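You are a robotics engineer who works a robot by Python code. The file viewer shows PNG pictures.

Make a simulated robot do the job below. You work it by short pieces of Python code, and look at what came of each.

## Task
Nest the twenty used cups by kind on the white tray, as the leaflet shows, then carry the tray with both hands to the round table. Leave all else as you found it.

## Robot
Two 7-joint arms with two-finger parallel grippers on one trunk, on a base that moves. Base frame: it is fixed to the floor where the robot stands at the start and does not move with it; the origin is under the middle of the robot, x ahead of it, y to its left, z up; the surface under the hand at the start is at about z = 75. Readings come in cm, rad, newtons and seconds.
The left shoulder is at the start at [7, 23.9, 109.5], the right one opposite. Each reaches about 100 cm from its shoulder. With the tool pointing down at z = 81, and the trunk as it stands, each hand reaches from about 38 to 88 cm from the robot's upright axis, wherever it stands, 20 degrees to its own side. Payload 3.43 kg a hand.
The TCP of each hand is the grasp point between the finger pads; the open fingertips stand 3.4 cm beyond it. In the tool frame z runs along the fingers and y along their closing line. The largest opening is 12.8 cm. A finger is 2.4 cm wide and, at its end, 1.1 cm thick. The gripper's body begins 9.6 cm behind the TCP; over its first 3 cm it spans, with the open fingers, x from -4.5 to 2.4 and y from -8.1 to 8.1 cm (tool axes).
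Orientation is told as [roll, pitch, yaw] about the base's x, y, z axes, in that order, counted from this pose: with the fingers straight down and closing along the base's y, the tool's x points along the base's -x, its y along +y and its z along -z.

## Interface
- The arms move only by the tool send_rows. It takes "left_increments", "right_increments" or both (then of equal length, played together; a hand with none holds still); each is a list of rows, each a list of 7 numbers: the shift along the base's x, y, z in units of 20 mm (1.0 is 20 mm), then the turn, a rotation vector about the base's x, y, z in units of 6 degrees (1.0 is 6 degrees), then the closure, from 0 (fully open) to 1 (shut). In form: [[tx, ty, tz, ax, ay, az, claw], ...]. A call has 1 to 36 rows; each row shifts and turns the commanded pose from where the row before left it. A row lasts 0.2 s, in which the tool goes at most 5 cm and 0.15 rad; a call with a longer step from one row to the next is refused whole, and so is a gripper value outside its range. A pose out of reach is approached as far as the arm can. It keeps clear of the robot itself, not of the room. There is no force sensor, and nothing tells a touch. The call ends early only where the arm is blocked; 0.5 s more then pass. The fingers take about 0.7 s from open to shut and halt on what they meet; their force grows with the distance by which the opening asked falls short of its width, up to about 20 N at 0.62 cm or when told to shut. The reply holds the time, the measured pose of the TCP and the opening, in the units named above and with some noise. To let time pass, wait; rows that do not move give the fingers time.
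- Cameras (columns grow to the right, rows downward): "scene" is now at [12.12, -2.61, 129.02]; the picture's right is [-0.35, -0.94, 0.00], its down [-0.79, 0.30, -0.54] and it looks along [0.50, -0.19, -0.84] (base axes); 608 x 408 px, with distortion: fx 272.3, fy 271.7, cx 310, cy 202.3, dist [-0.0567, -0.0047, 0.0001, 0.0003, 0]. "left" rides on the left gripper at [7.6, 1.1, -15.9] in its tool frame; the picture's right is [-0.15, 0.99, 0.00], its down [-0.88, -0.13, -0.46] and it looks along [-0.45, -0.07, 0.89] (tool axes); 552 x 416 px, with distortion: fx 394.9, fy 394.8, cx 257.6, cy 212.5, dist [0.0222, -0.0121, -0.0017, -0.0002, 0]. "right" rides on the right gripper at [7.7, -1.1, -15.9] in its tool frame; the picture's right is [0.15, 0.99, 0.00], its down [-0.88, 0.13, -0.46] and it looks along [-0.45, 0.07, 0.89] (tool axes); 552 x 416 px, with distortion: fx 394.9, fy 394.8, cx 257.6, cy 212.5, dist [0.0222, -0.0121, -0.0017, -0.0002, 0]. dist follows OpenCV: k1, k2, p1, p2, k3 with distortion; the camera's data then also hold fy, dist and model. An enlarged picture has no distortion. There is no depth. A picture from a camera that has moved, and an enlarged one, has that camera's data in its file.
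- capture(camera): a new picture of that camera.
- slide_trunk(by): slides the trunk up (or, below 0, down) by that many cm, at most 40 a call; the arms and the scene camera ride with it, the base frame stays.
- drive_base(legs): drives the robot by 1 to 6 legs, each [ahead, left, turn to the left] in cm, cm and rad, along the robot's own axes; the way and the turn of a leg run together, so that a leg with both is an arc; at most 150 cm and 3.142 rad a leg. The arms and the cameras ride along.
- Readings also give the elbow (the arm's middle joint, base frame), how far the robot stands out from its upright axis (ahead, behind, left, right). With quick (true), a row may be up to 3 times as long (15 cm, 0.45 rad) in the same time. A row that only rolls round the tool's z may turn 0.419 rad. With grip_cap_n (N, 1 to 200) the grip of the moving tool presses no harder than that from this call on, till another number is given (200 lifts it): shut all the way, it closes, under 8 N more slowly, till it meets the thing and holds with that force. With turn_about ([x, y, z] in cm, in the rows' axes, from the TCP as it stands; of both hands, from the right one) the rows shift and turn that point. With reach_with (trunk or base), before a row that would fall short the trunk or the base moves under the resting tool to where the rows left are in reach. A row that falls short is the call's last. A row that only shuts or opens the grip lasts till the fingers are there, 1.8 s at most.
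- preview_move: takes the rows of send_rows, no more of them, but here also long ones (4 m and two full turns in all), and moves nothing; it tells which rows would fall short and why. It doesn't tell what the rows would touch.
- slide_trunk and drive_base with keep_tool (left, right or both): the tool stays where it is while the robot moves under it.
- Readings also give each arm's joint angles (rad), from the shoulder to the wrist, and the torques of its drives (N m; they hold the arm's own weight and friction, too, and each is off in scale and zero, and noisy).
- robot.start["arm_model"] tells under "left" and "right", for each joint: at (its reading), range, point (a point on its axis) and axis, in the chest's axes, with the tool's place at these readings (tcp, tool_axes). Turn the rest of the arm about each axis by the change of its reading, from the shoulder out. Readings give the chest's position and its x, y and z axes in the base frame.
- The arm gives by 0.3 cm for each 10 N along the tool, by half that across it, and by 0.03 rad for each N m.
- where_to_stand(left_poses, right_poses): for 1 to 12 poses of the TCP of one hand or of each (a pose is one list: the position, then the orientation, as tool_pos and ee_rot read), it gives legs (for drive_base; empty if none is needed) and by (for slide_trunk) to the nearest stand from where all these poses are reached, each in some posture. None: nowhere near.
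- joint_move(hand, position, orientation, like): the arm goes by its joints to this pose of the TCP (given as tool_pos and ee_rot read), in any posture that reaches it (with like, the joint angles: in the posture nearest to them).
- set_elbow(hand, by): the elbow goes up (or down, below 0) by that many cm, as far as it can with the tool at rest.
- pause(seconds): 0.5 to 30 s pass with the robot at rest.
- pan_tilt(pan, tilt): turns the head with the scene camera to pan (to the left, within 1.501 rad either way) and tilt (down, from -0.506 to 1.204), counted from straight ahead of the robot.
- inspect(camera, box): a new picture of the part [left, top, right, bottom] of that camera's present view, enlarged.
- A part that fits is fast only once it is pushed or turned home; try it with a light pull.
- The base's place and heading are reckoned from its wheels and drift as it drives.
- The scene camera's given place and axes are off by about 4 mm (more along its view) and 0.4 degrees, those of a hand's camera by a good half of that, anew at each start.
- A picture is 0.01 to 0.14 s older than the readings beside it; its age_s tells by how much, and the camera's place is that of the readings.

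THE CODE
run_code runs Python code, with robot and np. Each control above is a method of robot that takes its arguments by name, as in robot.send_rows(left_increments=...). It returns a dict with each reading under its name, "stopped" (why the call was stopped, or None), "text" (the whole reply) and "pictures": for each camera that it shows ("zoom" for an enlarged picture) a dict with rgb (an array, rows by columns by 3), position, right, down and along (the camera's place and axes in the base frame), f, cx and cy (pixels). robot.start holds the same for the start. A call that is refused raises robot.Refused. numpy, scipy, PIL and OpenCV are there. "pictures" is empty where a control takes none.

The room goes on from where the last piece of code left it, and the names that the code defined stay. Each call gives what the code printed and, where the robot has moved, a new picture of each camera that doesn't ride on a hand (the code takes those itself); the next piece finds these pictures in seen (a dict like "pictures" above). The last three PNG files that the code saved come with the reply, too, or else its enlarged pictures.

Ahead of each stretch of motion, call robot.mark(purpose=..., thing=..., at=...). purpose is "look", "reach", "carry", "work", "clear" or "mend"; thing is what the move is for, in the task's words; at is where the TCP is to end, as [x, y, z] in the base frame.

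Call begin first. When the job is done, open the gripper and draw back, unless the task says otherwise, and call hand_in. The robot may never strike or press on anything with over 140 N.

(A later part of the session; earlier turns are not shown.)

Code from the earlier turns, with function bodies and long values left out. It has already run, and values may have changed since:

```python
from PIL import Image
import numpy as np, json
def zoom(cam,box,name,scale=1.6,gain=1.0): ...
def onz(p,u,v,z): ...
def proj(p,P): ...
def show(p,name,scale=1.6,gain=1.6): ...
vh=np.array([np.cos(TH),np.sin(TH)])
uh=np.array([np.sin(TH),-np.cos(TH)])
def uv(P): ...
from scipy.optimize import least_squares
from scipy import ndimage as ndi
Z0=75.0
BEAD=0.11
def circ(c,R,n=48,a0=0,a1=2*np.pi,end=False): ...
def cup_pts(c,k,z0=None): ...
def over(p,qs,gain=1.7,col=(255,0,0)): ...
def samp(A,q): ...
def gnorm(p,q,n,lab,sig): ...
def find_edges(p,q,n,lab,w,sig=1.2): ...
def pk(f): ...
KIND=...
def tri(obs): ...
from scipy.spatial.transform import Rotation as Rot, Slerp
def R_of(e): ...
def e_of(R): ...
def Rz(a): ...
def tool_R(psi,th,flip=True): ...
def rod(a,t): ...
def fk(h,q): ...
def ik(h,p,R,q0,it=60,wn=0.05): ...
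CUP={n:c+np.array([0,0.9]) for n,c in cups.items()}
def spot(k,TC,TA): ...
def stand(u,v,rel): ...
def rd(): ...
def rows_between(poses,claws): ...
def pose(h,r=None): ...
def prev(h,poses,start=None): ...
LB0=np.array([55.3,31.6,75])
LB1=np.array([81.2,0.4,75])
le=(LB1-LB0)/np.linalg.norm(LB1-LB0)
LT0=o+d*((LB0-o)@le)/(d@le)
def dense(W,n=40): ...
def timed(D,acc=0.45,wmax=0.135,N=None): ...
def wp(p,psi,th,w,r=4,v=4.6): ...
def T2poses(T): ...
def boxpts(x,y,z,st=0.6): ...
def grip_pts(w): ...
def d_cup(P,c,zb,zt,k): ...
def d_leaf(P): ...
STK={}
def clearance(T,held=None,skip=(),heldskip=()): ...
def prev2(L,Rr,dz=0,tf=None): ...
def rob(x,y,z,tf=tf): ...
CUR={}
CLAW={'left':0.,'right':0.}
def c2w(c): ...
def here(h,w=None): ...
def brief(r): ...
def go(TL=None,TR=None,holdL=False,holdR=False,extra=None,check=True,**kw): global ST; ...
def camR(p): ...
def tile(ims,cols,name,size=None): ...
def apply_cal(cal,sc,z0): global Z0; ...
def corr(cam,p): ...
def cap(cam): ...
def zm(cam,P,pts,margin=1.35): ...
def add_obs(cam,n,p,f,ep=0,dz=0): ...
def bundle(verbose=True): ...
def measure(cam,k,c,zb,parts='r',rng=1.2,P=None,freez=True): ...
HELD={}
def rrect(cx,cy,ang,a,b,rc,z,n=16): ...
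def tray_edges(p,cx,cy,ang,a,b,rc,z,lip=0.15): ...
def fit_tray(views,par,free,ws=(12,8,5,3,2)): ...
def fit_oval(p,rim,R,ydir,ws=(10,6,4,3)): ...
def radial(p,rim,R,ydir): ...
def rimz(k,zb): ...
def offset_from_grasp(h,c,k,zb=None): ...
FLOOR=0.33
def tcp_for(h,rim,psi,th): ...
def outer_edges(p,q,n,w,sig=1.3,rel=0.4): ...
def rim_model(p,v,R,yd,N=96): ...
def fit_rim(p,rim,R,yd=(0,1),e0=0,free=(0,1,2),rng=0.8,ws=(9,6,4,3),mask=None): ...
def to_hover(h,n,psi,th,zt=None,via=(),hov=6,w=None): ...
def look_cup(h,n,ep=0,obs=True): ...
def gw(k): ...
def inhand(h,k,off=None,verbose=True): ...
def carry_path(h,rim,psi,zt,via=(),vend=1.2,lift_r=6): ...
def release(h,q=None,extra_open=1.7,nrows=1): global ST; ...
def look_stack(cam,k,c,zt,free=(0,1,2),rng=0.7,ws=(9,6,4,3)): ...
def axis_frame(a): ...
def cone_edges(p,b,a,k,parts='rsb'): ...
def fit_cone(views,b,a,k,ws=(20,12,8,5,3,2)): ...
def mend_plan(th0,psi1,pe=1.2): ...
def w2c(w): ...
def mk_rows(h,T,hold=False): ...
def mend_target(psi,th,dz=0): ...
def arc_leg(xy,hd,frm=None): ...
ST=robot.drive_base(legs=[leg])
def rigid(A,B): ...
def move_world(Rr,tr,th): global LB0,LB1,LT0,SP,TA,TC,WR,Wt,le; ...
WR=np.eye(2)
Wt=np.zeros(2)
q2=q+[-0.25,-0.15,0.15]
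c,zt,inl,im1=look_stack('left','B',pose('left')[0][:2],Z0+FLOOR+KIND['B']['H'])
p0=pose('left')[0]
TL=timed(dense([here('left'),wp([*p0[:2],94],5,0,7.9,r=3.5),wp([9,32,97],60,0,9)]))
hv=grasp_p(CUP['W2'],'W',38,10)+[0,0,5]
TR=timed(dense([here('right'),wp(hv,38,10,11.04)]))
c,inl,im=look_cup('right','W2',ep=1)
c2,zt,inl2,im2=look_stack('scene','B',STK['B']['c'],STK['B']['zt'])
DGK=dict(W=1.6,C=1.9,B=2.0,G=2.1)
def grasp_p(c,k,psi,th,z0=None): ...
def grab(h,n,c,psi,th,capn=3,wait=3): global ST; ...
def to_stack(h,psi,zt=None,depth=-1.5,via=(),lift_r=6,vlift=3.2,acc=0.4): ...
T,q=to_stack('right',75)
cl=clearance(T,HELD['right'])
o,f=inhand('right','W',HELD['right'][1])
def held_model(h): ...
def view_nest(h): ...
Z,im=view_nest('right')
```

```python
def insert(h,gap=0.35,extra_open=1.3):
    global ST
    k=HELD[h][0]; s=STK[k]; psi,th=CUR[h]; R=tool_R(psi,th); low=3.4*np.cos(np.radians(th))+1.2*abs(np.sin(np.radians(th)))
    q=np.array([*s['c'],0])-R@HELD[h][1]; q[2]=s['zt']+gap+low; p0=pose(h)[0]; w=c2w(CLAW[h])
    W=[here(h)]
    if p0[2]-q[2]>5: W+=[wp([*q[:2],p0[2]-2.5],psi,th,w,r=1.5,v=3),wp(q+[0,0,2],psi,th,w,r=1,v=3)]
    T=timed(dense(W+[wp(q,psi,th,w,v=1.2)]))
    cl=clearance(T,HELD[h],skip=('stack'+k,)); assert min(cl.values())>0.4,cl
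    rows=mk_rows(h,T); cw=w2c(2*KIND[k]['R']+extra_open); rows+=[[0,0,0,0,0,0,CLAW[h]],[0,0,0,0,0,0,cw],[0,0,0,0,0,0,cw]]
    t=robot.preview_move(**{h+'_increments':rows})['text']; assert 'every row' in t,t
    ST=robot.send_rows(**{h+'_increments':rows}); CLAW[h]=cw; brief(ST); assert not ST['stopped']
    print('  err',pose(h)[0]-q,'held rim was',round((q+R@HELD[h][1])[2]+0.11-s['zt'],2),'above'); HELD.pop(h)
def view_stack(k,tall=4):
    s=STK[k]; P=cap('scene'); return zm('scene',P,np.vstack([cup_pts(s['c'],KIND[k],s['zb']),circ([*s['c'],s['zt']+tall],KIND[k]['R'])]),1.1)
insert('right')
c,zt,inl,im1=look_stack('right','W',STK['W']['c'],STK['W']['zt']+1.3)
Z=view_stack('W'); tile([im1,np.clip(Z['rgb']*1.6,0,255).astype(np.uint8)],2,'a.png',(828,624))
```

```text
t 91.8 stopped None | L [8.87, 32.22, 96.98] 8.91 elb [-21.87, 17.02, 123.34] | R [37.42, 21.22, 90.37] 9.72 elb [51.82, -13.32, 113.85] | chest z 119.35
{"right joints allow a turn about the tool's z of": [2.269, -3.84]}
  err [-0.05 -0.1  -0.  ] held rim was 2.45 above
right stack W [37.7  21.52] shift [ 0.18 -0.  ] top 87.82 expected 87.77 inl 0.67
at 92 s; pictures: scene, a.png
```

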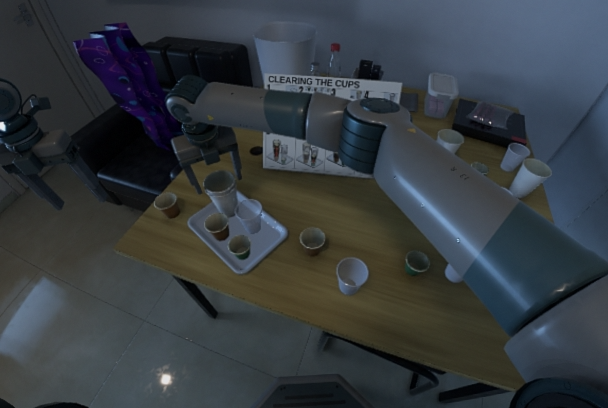

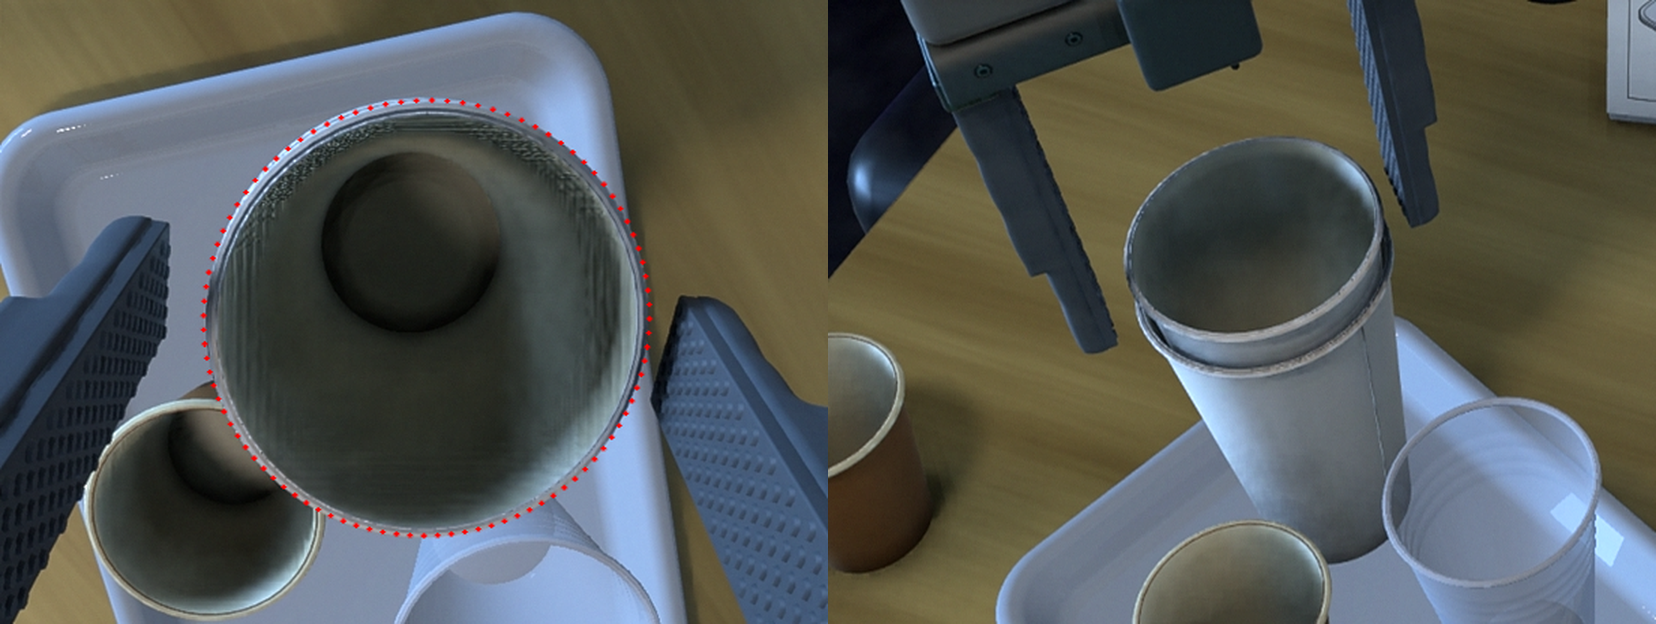

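```python
def stack_unwrap(Z,k,c,z0,z1,span=65):
    o=Z['position']; ph=np.arctan2(o[1]-c[1],o[0]-c[0]); t=ph+np.radians(np.linspace(-span,span,131)); z=np.arange(z1,z0,-0.02); R=KIND[k]['R']-BEAD
    P=np.stack([np.broadcast_to(c[0]+R*np.cos(t),(len(z),131)),np.broadcast_to(c[1]+R*np.sin(t),(len(z),131)),np.broadcast_to(z[:,None],(len(z),131))],-1)
    return z,samp(Z['rgb'],proj(Z,P.reshape(-1,3)).reshape(len(z),131,2))
def stack_rims(k,Z=None,above=4,name=None):
    from scipy.signal import find_peaks
    s=STK[k]; Z=Z or view_stack(k,above); zlo=s['zb']+KIND[k]['H']-1
    z,U=stack_unwrap(Z,k,s['c'],zlo,s['zt']+above)
    g=U[:,45:86].mean((1,2)); rid=-ndi.gaussian_filter1d(np.sqrt(g),4.0,order=2)
    pk_,pr=find_peaks(rid,height=rid.max()*0.2,distance=25)
    print(k,'rim tops',[(round(z[i]+0.11,2),round(float(rid[i]/rid.max()),2)) for i in pk_[::-1]])
    im=np.clip(U*1.8,0,255).astype(np.uint8); im=np.array(Image.fromarray(im).resize((524,len(z)),Image.LANCZOS))
    for i in pk_: im[i,:40]=[255,0,0]
    return z[pk_[::-1]]+0.11,im
zs,im=stack_rims('W',Z)
tile([im],1,'a.png',(828,624))
zoom('scene',[262,135,392,182],'b.png',gain=1.7,scale=2)
```

```text
W rim tops [(np.float64(86.38), 1.0), (np.float64(87.34), 0.2), (np.float64(88.08), 0.98)]
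at 92 s; pictures: a.png, b.png
```

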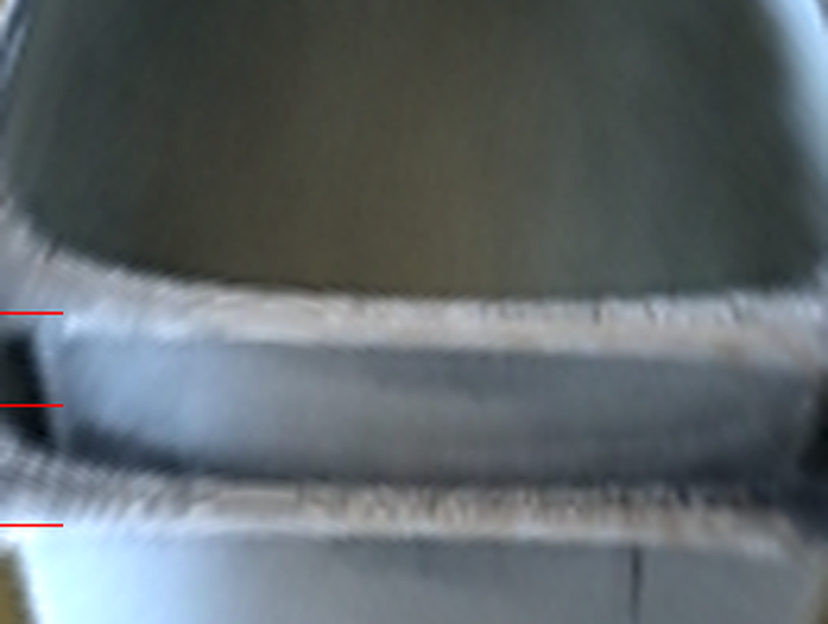

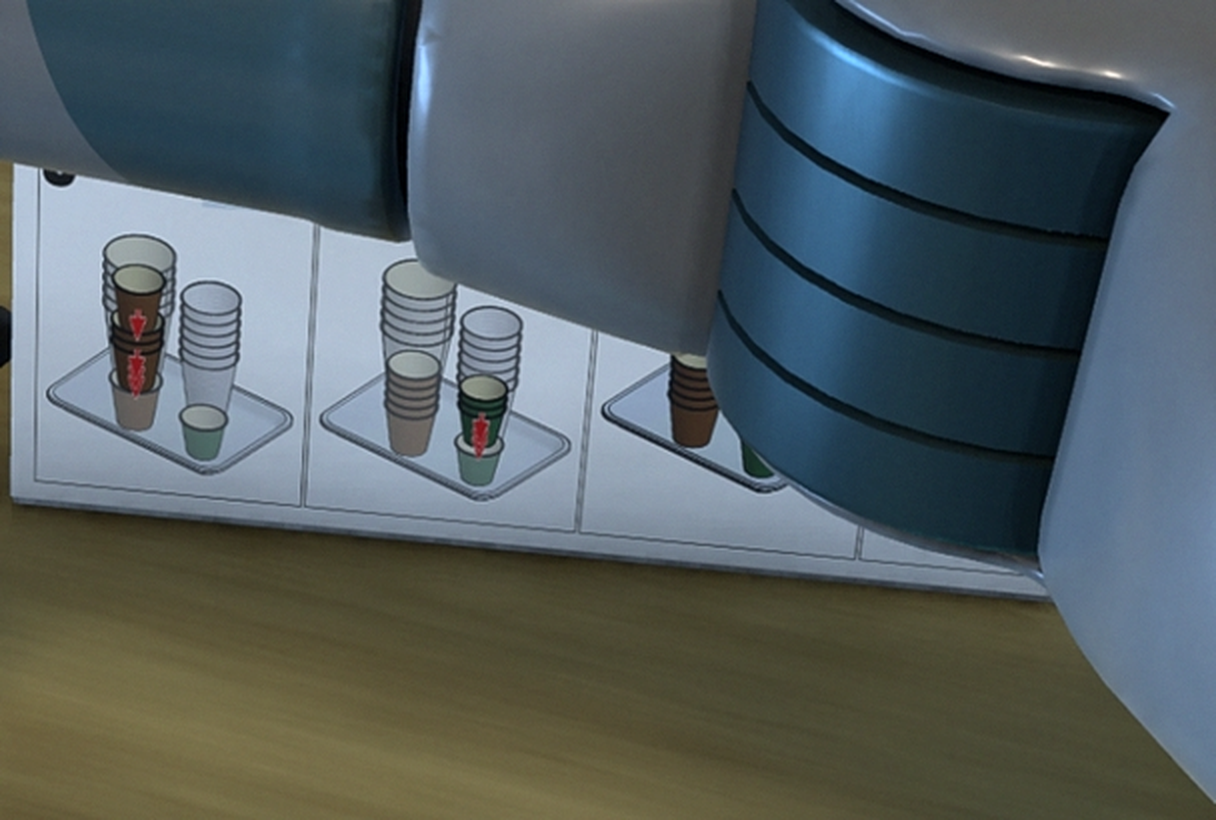

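```python
PITCH=dict(W=1.7,C=1.55,B=1.35,G=1.2)
STK['W']['zt']+=1.7; STK['W']['n']=2
ORD=['','first','second','third','fourth','fifth','sixth']; NAME=dict(W='white',C='clear',B='brown',G='green')
def label(k): return ORD[STK[k]['n']+1]+' '+NAME[k]+' cup'
def to_hover(h,n,psi,th,zt=None,via=(),hov=5.5,w=None):
    k=n[0]; p=grasp_p(CUP[n],k,psi,th); p0=pose(h)[0]; w=w or 2*KIND[k]['R']+2.4
    hv=p+[0,0,hov]; zt=max(zt or 0,hv[2]+0.5); w0=c2w(CLAW[h])
    W=[here(h),wp([*p0[:2],p0[2]+2.5],*CUR[h],w0,r=0.8),wp([*p0[:2],max(zt,p0[2]+7)],*CUR[h],w0,r=4)]+list(via)+[wp([*hv[:2],zt+1.5],psi,th,w,r=6),wp(hv,psi,th,w)]
    return timed(dense(W))
def fetch(h,n,psi,th,zt=None,via=()):
    k=n[0]; T=to_hover(h,n,psi,th,zt,via); cl=clearance(T); print(len(T),cl); assert min(cl.values())>0.45
    robot.mark(purpose='reach',thing=label(k),at=[round(float(x),1) for x in grasp_p(CUP[n],k,psi,th)])
    go(**{'TL' if h=='left' else 'TR':T})
    c,inl,im=look_cup(h,n,ep=1); assert inl>0.6 and np.linalg.norm(c-CUP[n])<0.9
    return c,im
def bring(h,psi,zt=None,via=(),depth=-1.5):
    k=HELD[h][0]; T,q=to_stack(h,psi,zt,depth=depth,via=via); cl=clearance(T,HELD[h]); print(len(T),cl); assert min(cl.values())>0.7
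    robot.mark(purpose='carry',thing=label(k),at=[round(float(x),1) for x in q-[0,0,KIND[k]['H']-depth-2.4]])
    go(**{'TL' if h=='left' else 'TR':T})
    Z,im=view_nest(h); b0=held_model(h); kk=KIND[k]
    b,a,inl=fit_cone([(Z,'sb')],b0,np.array([0,0,1.]),kk,ws=(6,4,3,2))
    d=proj(Z,b)[0]-proj(Z,b0)[0]; sc=np.linalg.norm(b0-Z['position'])/Z['f']
    print('  bottom offset in picture (cm)',d*sc,'inl',round(inl,2),'width',ST[h+'_width']); return im
c,im1=fetch('right','W3',18,10)
f=grab('right','W3',c,18,10); assert f['inl']>0.6
im2=bring('right',75,zt=89.5)
tile([im1,f['im'],im2],3,'a.png')
```

```text
22 {'g:stackW': 0.6, 'g:W3': 3.6, 'g:stackC': 5.8, 'g:stackB': 6.3}
t 97.4 stopped None | L [8.87, 32.14, 97.15] 8.91 elb [-21.75, 17.02, 123.57] | R [85.1, -41.57, 93.2] 10.84 elb [70.5, -75.18, 118.29] | chest z 119.68
{"right joints allow a turn about the tool's z of": [1.92, -4.014]}
W3 free z [-0.15  0.08] -0.06 1.0 fixed z [-0.14  0.08] 0.99
t 100.9 stopped None | L [8.87, 32.14, 97.15] 8.91 elb [-21.75, 17.02, 123.57] | R [85.01, -41.47, 87.49] 7.68 elb [71.16, -74.87, 117.1] | chest z 119.68
{"right joints allow a turn about the tool's z of": [1.92, -4.014]}
right in hand free [-0.03  0.13  1.65] at given z [0.04 0.12 1.49] expected [-0.06  0.    1.47] inl 0.98 width 7.68
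27 {'cup:stackW': 1.4, 'cup:C5': 5.4, 'g:C5': 6.5, 'cup:stackC': 7.2}
t 107.3 stopped None | L [8.8, 32.2, 97.07] 8.91 elb [-21.77, 16.8, 123.12] | R [37.43, 21.4, 102.01] 7.51 elb [51.65, -13.02, 121.4] | chest z 119.46
{"right joints allow a turn about the tool's z of": [2.443, -3.84]}
  bottom offset in picture (cm) [0.03 0.17] inl 1.0 width 7.51
at 107 s; pictures: scene, a.png
```

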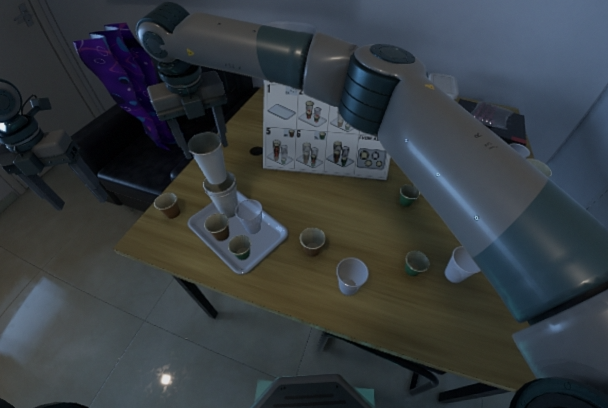

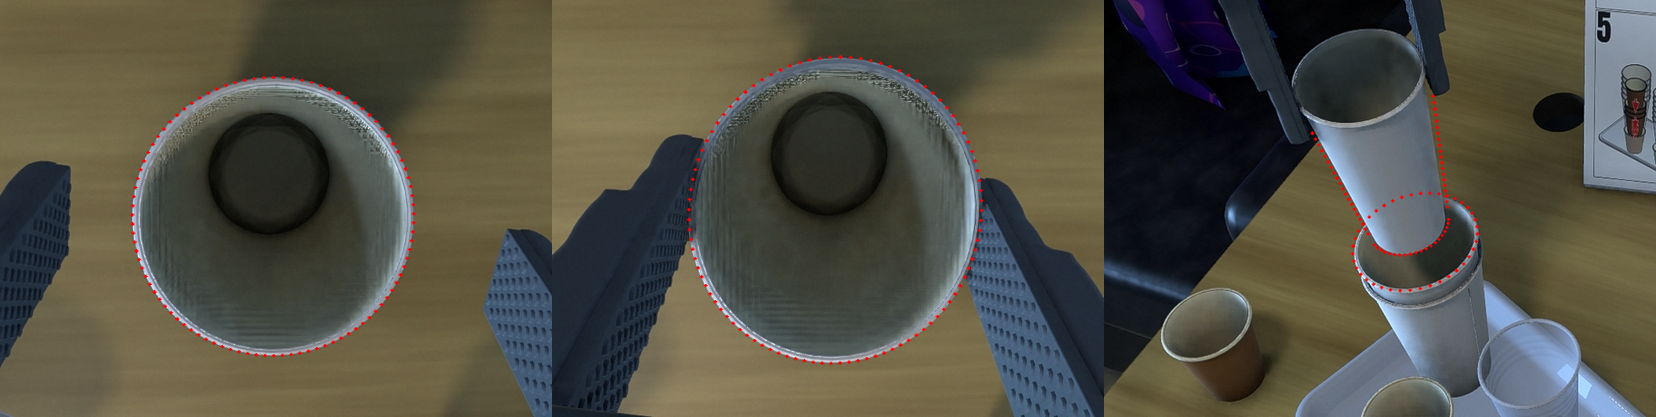

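```python
def after_insert(k,h='right'):
    s=STK[k]; s['zt']+=PITCH[k]; s['n']+=1
    Z=view_stack(k,3); zs,imu=stack_rims(k,Z,3)
    exp=s['zb']+KIND[k]['H']+PITCH[k]*np.arange(s['n']); print('   expected',exp)
    v,inl,qq=fit_rim(Z,[*s['c'],s['zt']-0.11],KIND[k]['R'],free=(0,1),rng=0.5,ws=(4,3,2),mask=lambda t:(np.cos(t-np.arctan2(*(s['c']-Z['position'][:2])[::-1]))>-0.5).astype(float))
    print('   top rim by scene camera, shift',v[:2]-s['c'],round(inl,2))
    return over(Z,proj(Z,circ([*s['c'],s['zt']-0.11],KIND[k]['R'],40)),1.6),v[:2],inl
insert('right'); im0,cs,inl=after_insert('W')
c,im1=fetch('right','W5',12,25,via=[wp([70,-15,97],40,20,10.5,r=20)])
tile([im0,im1,np.clip(cap('right')['rgb']*1.6,0,255).astype(np.uint8)],3,'a.png')
```

```text
t 109.2 stopped None | L [8.8, 32.2, 97.07] 8.91 elb [-21.77, 16.8, 123.12] | R [37.28, 21.46, 92.22] 9.71 elb [51.62, -13.4, 115.87] | chest z 119.46
{"right joints allow a turn about the tool's z of": [2.269, -3.84]}
  err [-0.19  0.13  0.15] held rim was 2.55 above
W rim tops [(np.float64(86.38), 0.9), (np.float64(87.88), 0.91), (np.float64(90.2), 1.0)]
   expected [86.47 88.17 89.87]
   top rim by scene camera, shift [0.1  0.27] 0.81
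26 {'g:stackW': 0.4, 'g:W5': 3.5, 'g:stackC': 7.1, 'g:stackB': 8.0}
Traceback (most recent call last):
  File "code57", line 10, in <module>
    c,im1=fetch('right','W5',12,25,via=[wp([70,-15,97],40,20,10.5,r=20)])
          ~~~~~^^^^^^^^^^^^^^^^^^^^^^^^^^^^^^^^^^^^^^^^^^^^^^^^^^^^^^^^^^
  File "code56", line 12, in fetch
    k=n[0]; T=to_hover(h,n,psi,th,zt,via); cl=clearance(T); print(len(T),cl); assert min(cl.values())>0.45
                                                                                     ^^^^^^^^^^^^^^^^^^^^^
AssertionError
at 109 s; pictures: scene, 355_zoom.png
```

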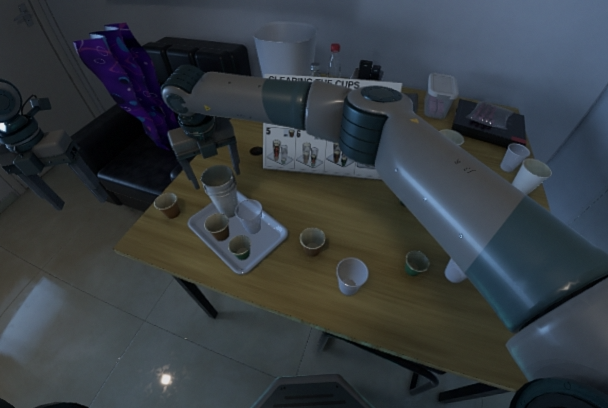

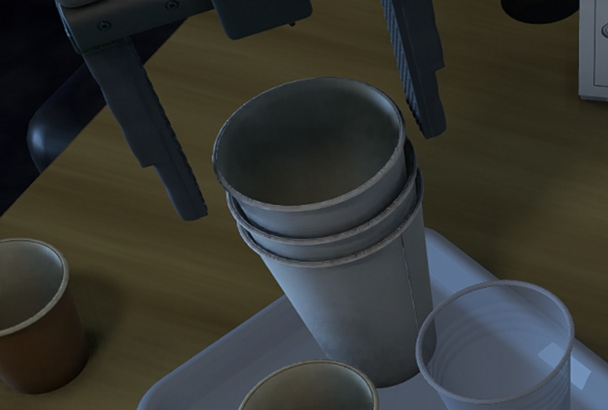

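```python
def fit_rim3d(views,rim,R,ws=(8,5,4,3),tilt=True):
    v=np.r_[rim,0,0].astype(float); t=np.linspace(0,2*np.pi,96,endpoint=False)
    def M(p,v):
        Rm=Rot.from_rotvec([v[3],v[4],0]).as_matrix(); P=v[:3]+np.c_[np.cos(t),np.sin(t),0*t]@Rm.T*(R-BEAD); q=proj(p,P)
        tt=np.roll(q,-1,0)-np.roll(q,1,0); n=np.stack([tt[:,1],-tt[:,0]],1); n/=np.linalg.norm(n,axis=1)[:,None]; n*=np.sign(((q-q.mean(0))*n).sum(1))[:,None]
        return q,n,BEAD*p['f']/((P-p['position'])@p['along'])
    for w in ws:
        T=[]
        for p in views:
            q,n,bp=M(p,v); qi=q-n*bp[:,None]
            # inner edge of the bead: dark inside, bright bead
            e,wt=find_edges(p,qi,-n,np.array(['r']*96),w*max(1,bp.mean()/3)); T.append((p,e,n,wt,bp))
        def res(x):
            out=[((M(p,x)[0]-n*bp[:,None]-e)*n).sum(1)*wt/np.maximum(1,bp.mean()/2.5) for p,e,n,wt,bp in T]
            return np.r_[np.concatenate(out),x[3:]*(1 if tilt else 1e3)]
        s=least_squares(res,v,loss='cauchy',f_scale=max(.6,w/5)); v=s.x
    return v,[over(p,M(p,v)[0],1.6) for p in views]
s=STK['W']; Z=view_stack('W',3); Hh=zm('right',cap('right'),circ([*s['c'],s['zt']],5),1.2)
v,ims=fit_rim3d([Z,Hh],[*s['c'],s['zt']+0.1],KIND['W']['R']); print(v[:3],np.degrees(v[3:]),s)
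zs,imu=stack_rims('W',Z,3)
tile(ims,2,'a.png',(912,615)); show(Z,'b.png',2,1.8)
```

```text
[37.52 21.6  90.02] [ 0.51 -0.21] {'c': array([37.53, 21.52]), 'zb': np.float64(75.26458855757407), 'zt': np.float64(89.8677235648206), 'n': 3}
W rim tops [(np.float64(86.38), 0.9), (np.float64(87.88), 0.9), (np.float64(90.2), 1.0)]
at 109 s; pictures: a.png, b.png
```

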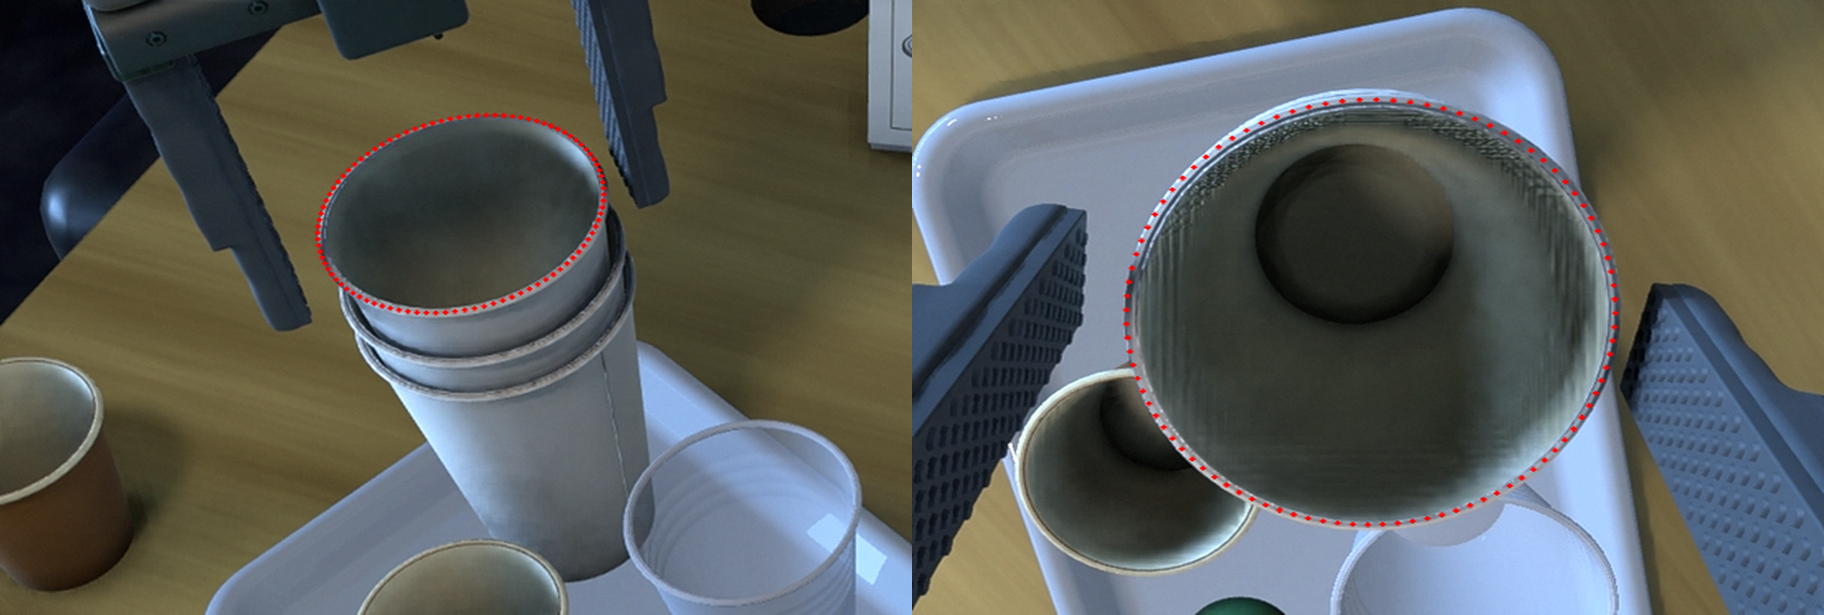

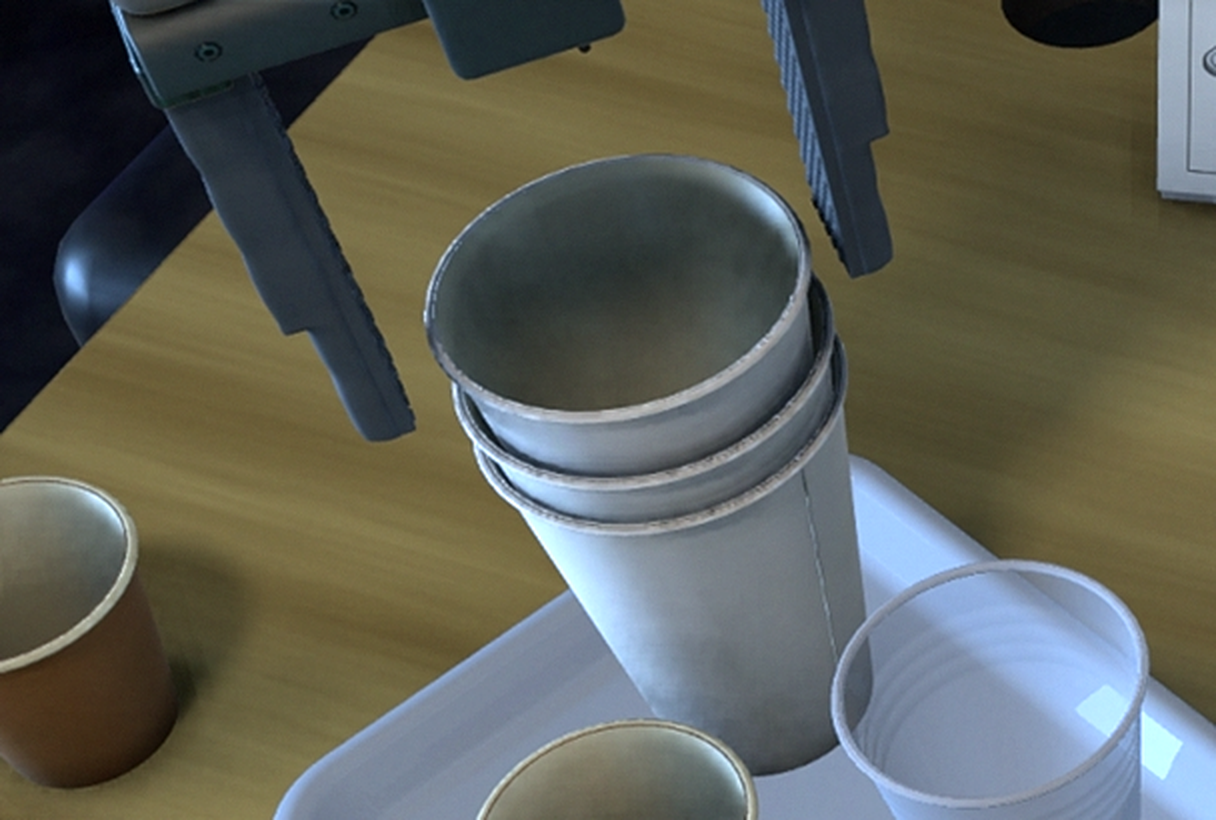

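```python
def fetch(h,n,psi,th,zt=None,via=()):
    k=n[0]; T=to_hover(h,n,psi,th,zt,via); cl=clearance(T); cl2=clearance(T[3:]); print(len(T),cl); assert min(cl.values())>0.25 and min(cl2.values())>0.8,cl2
    robot.mark(purpose='reach',thing=label(k),at=[round(float(x),1) for x in grasp_p(CUP[n],k,psi,th)])
    go(**{'TL' if h=='left' else 'TR':T})
    c,inl,im=look_cup(h,n,ep=1); assert inl>0.6 and np.linalg.norm(c-CUP[n])<0.9
    return c,im
STK['W']['zt']=90.15
c,im1=fetch('right','W5',12,25,via=[wp([70,-15,97],40,20,10.5,r=20)])
Z=view_stack('W',3); zs,imu=stack_rims('W',Z,3)
tile([np.clip(Z['rgb']*1.7,0,255).astype(np.uint8),im1,np.clip(cap('right')['rgb']*1.6,0,255).astype(np.uint8)],3,'a.png')
```

```text
26 {'g:stackW': 0.4, 'g:W5': 3.5, 'g:stackC': 7.1, 'g:stackB': 8.0}
t 115.4 stopped None | L [8.9, 32.07, 97.05] 8.91 elb [-21.77, 16.8, 123.12] | R [110.22, -36.65, 92.99] 10.82 elb [76.01, -62.63, 116.7] | chest z 119.49
{"right joints allow a turn about the tool's z of": [2.269, -3.665]}
W5 free z [-0.01  0.02] 0.03 1.0 fixed z [-0.01  0.02] 1.0
W rim tops [(np.float64(86.4), 0.97), (np.float64(87.36), 0.21), (np.float64(87.9), 1.0), (np.float64(90.22), 1.0)]
at 115 s; pictures: scene, a.png
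```

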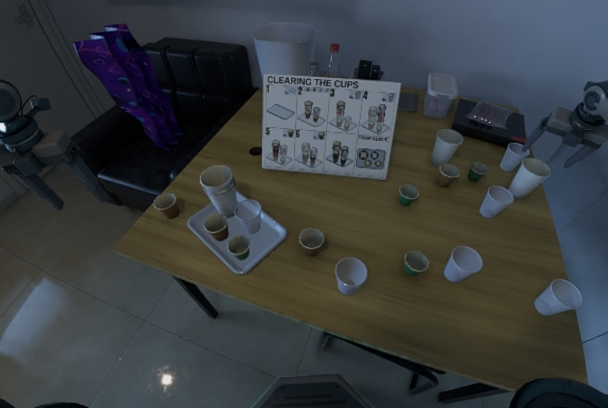

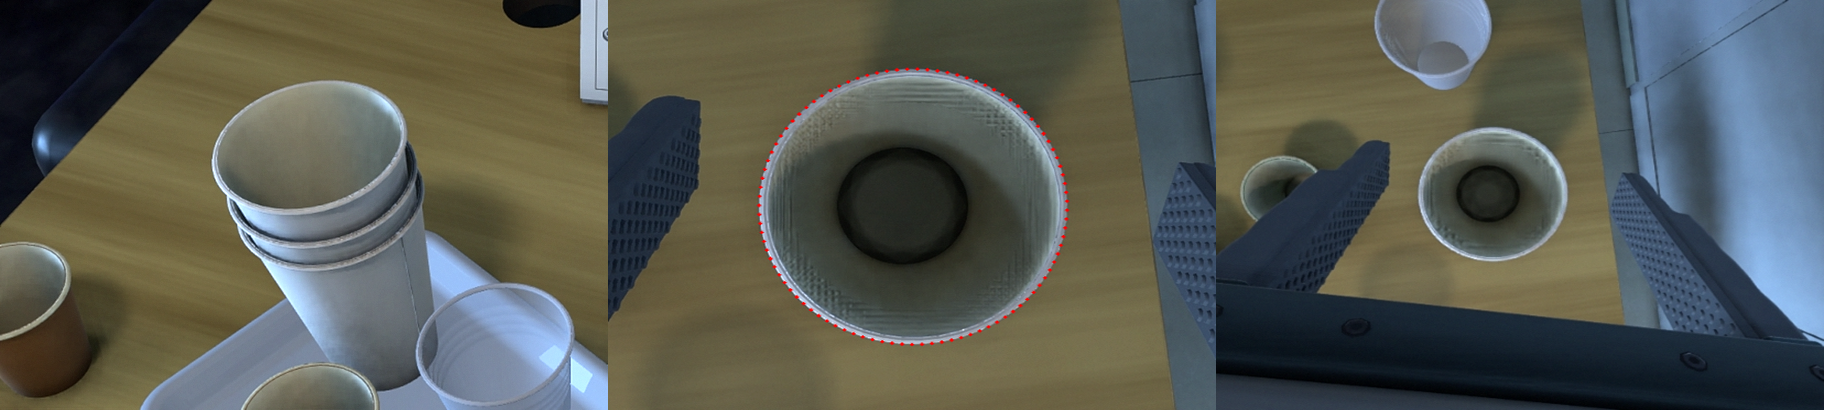

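```python
P=cap('scene'); ZL=zm('scene',P,np.array([LB0+le*20,LB1,LB0+le*20+(LT0-LB0)*0.5,LB1+(LT0-LB0)*0.5]),1.0)
ZL2=corr('scene',robot.inspect(camera='scene',box=[290,125,390,180])['pictures']['zoom'])
up=(LT0-LB0)/np.linalg.norm(LT0-LB0)
def rect_leaf(Z,a0,a1,b0,b1,res=80):
    A,B=np.meshgrid(np.arange(a0,a1,1/res),np.arange(b1,b0,-1/res)); Pp=LB0+A[...,None]*le+B[...,None]*up
    return np.clip(samp(Z['rgb'],proj(Z,Pp.reshape(-1,3)).reshape(A.shape+(2,)))*1.7,0,255).astype(np.uint8)
Z7=corr('scene',robot.inspect(camera='scene',box=[310,133,370,173])['pictures']['zoom'])
Image.fromarray(rect_leaf(Z7,19.5,31,2,12.5,100)).save('a.png'); print(Z7['f'],Z7['rgb'].shape)
```

```text
2740.7 (410, 608, 3)
at 115 s; pictures: a.png
```

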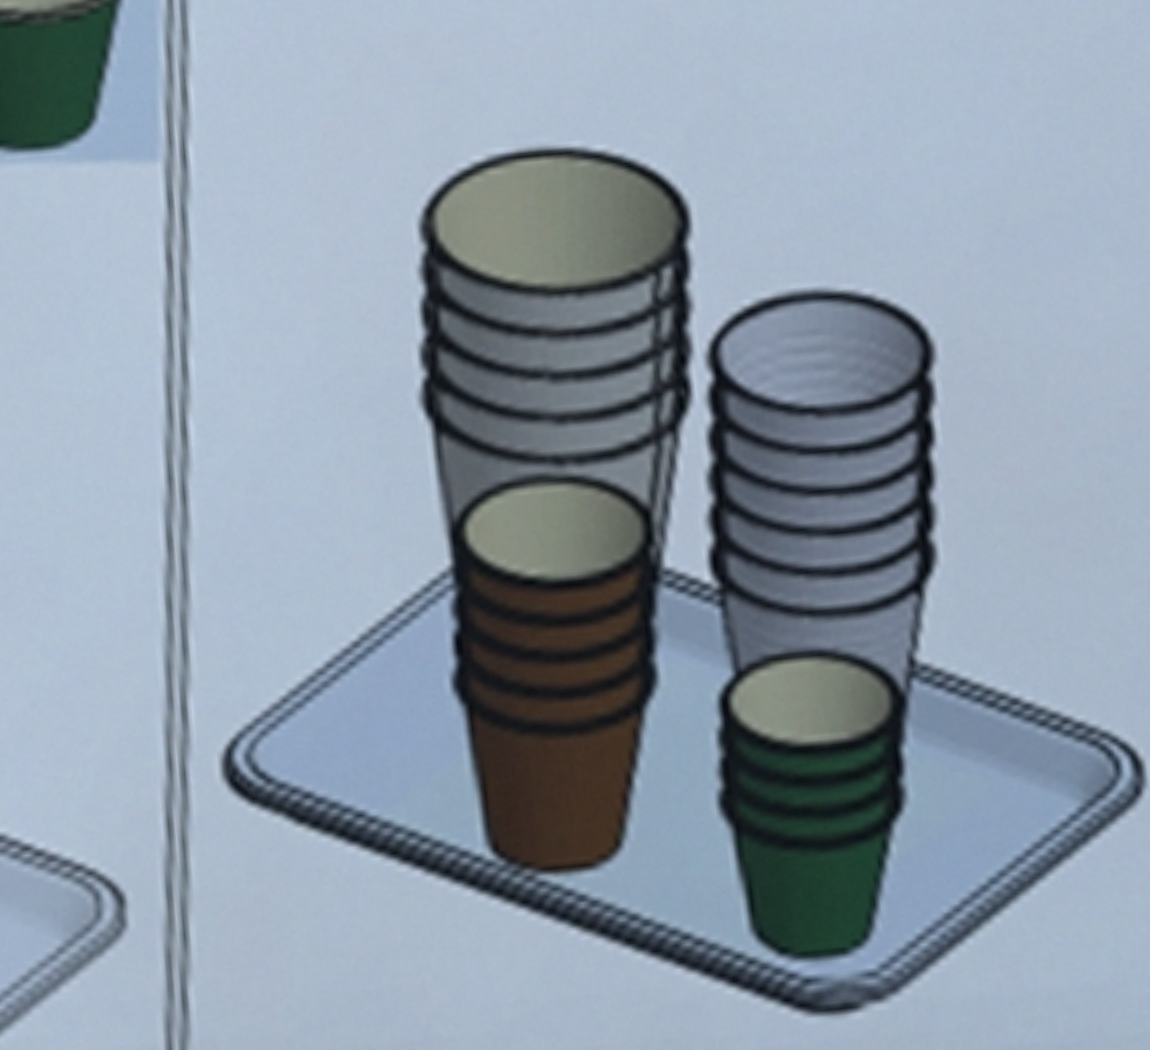

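```python
PITCH=dict(W=1.6,C=1.5,B=1.37,G=1.2)
P=cap('right'); p=zm('right',P,circ([*c,Z0+1],3.0),1.1); p2=zm('right',P,circ([*c,Z0+11.2],4.4),1.05)
def norm(im):
    im=im.astype(float); g=im.mean(2); lo,hi=np.percentile(g,[1,92]); return np.clip((im-lo)/(hi-lo)*230,0,255).astype(np.uint8)
tile([norm(p['rgb']),norm(p2['rgb'])],2,'a.png',(900,680))
```

```text
at 115 s; pictures: a.png
```

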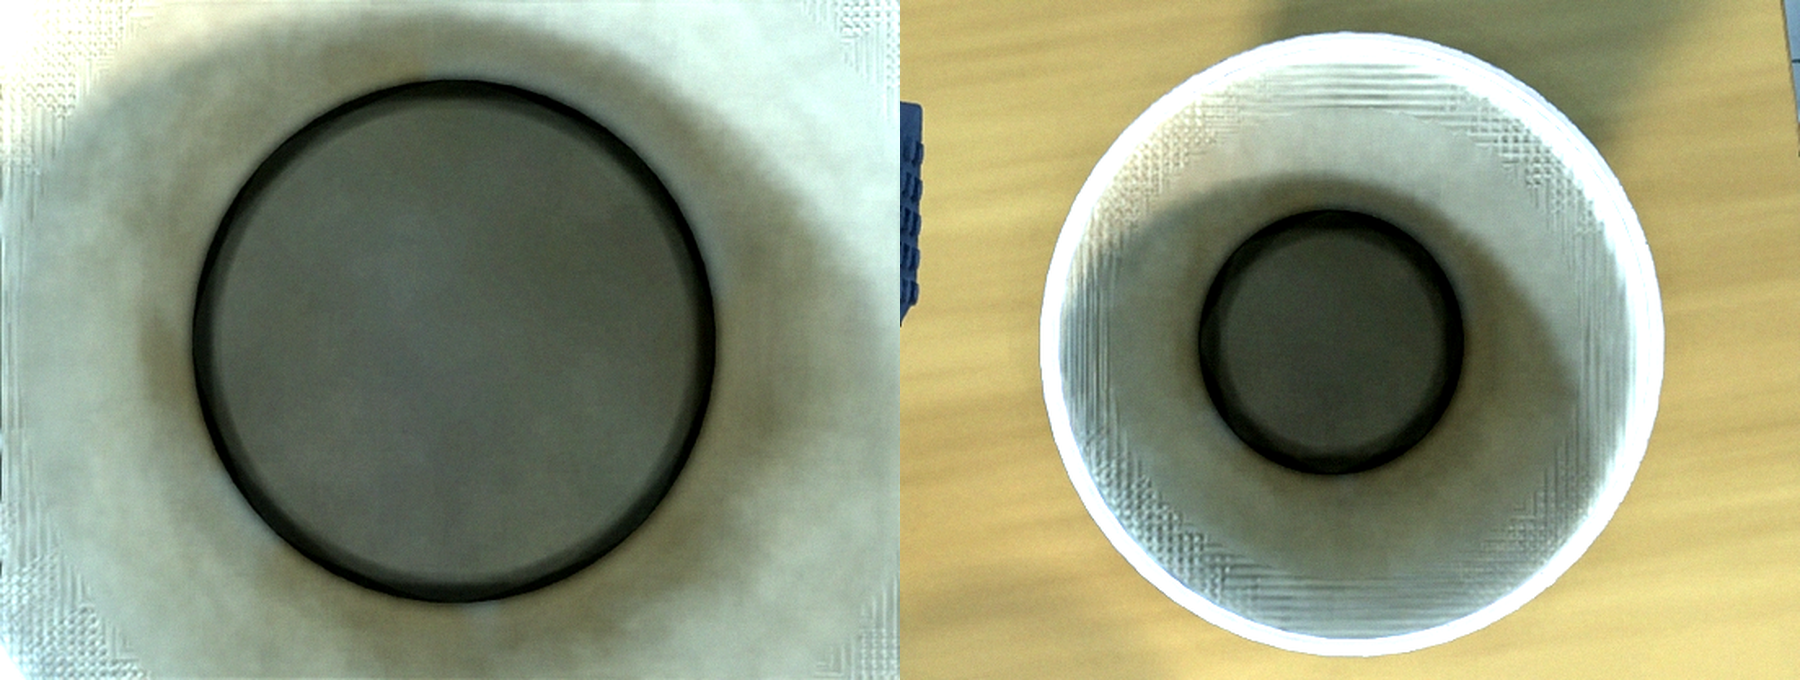

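```python
f=grab('right','W5',c,12,25); assert f['inl']>0.6
im2=bring('right',80,zt=90,via=[(72,-16,45)])
tile([f['im'],im2],2,'a.png')
```

```text
t 118.8 stopped None | L [8.9, 32.08, 97.05] 8.91 elb [-21.77, 16.8, 123.12] | R [109.86, -36.71, 87.56] 7.89 elb [75.95, -62.38, 114.57] | chest z 119.49
{"right joints allow a turn about the tool's z of": [2.269, -3.665]}
right in hand free [0.11 0.03 1.88] at given z [0.16 0.02 1.76] expected [0.14 0.   1.75] inl 1.0 width 7.89
30 {'cup:stackW': 1.4, 'cup:C6': 5.1, 'g:C6': 6.2, 'g:G4': 7.4}
  off right [ 0.24  0.32 -0.02] 0.005
t 125.7 stopped None | L [8.84, 32.17, 97.03] 8.91 elb [-21.73, 16.82, 123.43] | R [37.61, 20.99, 104.25] 7.6 elb [57.0, -15.58, 121.63] | chest z 119.47
{"right joints allow a turn about the tool's z of": [2.443, -4.014]}
  bottom offset in picture (cm) [-0.05  0.49] inl 1.0 width 7.6
at 126 s; pictures: scene, a.png
```

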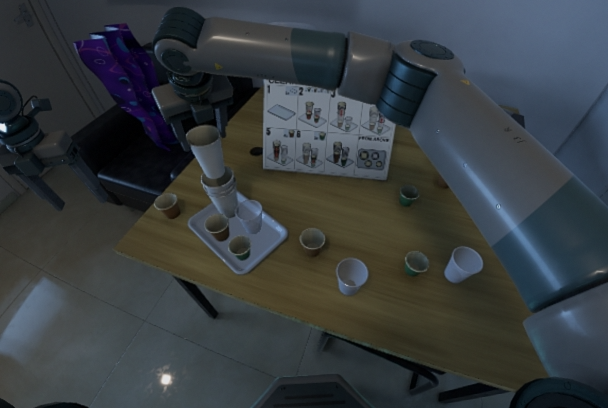

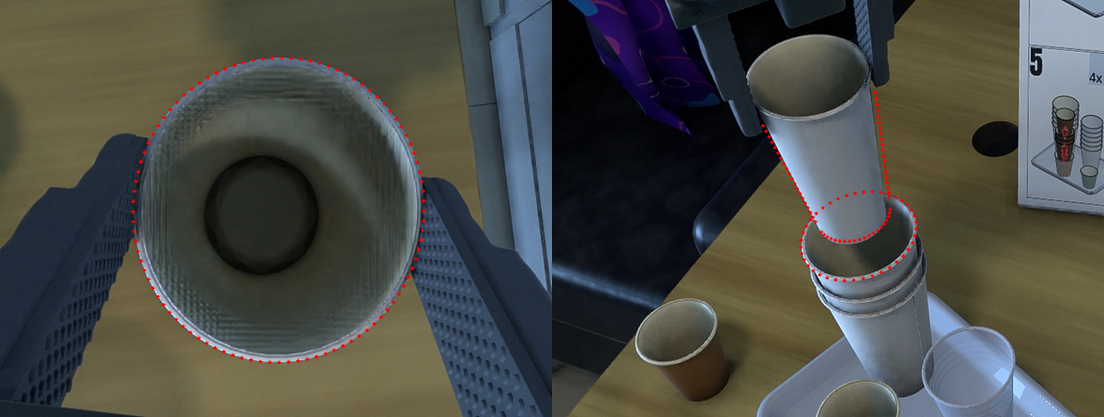

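```python
insert('right',extra_open=1.6); im0,cs,inl=after_insert('W')
s=STK['W']; Z=view_stack('W',3); Hh=zm('right',cap('right'),circ([*s['c'],s['zt']],5),1.2)
v,ims=fit_rim3d([Z,Hh],[*s['c'],s['zt']+0.1],KIND['W']['R']); print(v[:3],np.degrees(v[3:]),s)
tile(ims,2,'a.png',(912,615))
```

```text
t 127.6 stopped None | L [8.84, 32.17, 97.03] 8.91 elb [-21.73, 16.82, 123.43] | R [37.34, 20.51, 94.03] 10.1 elb [56.94, -15.97, 115.76] | chest z 119.47
{"right joints allow a turn about the tool's z of": [2.443, -4.014]}
  err [-0.03 -0.16 -0.06] held rim was 2.52 above
W rim tops [(np.float64(86.4), 0.78), (np.float64(87.92), 0.82), (np.float64(90.06), 0.81), (np.float64(91.74), 1.0)]
   expected [86.47 88.07 89.67 91.27]
   top rim by scene camera, shift [ 0.03 -0.19] 0.61
[37.6  21.69 91.39] [-0.1   0.75] {'c': array([37.53, 21.52]), 'zb': np.float64(75.26458855757407), 'zt': 91.75, 'n': 4}
at 128 s; pictures: scene, a.png
```

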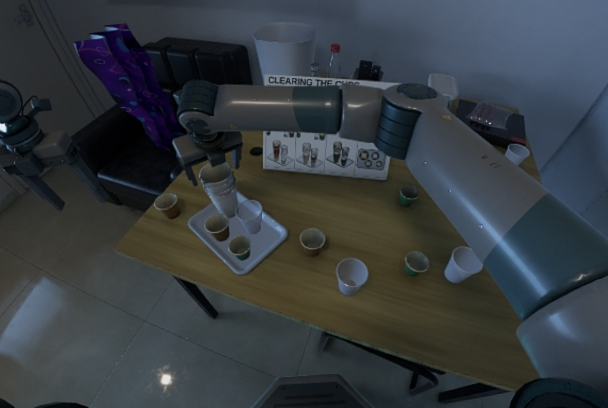

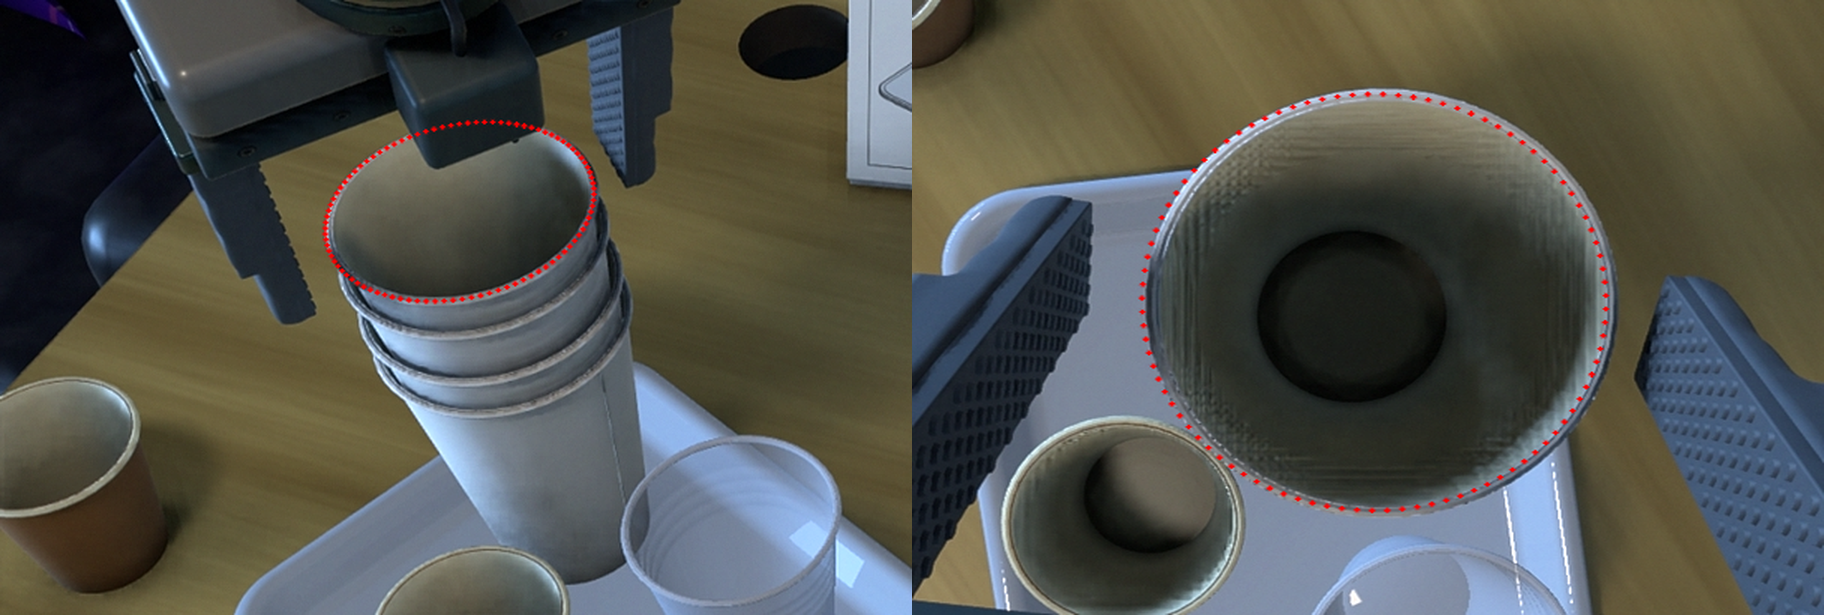

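```python
STK['W']['zt']=91.65; STK['W']['c']=np.array([37.55,21.6])
def tab(u,v): return WR@(u*uh+v*vh)+Wt
def untab(P): return uv(WR.T@(np.array(P[:2])-Wt))
p0=pose('right')[0]; lk=np.r_[tab(55,83),103]
T=timed(dense([here('right'),wp(p0+[0,0,2.5],80,25,10.1,r=.8),wp(p0+[0,0,8],80,25,10.1,r=4),wp([72,-17,102],82,45,10.9,r=20),wp(lk,85,63,10.9)]))
cl=clearance(T); print(len(T),lk,cl,clearance(T[3:]))
assert min(clearance(T[3:]).values())>1
robot.mark(purpose='look',thing='fifth brown cup behind the leaflet',at=list(lk))
go(TR=T)
HL=cap('right'); show(HL,'a.png',2,1.7)
```

```text
22 [100.17  -9.07 103.  ] {'g:stackW': 0.8, 'g:stackC': 8.8, 'g:stackB': 9.6, 'g:leaflet': 11.6} {'g:stackW': 6.7, 'g:leaflet': 11.6, 'g:W4': 13.8, 'g:stackC': 15.0}
  off right [-0.2  -0.27 -0.06] 0.004
t 133.0 stopped None | L [8.85, 32.11, 97.04] 8.91 elb [-21.87, 17.0, 123.35] | R [99.97, -9.34, 102.94] 10.79 elb [76.76, -56.49, 112.76] | chest z 119.5
{"right joints allow a turn about the tool's z of": [4.712, -2.269]}
at 133 s; pictures: scene, a.png
```

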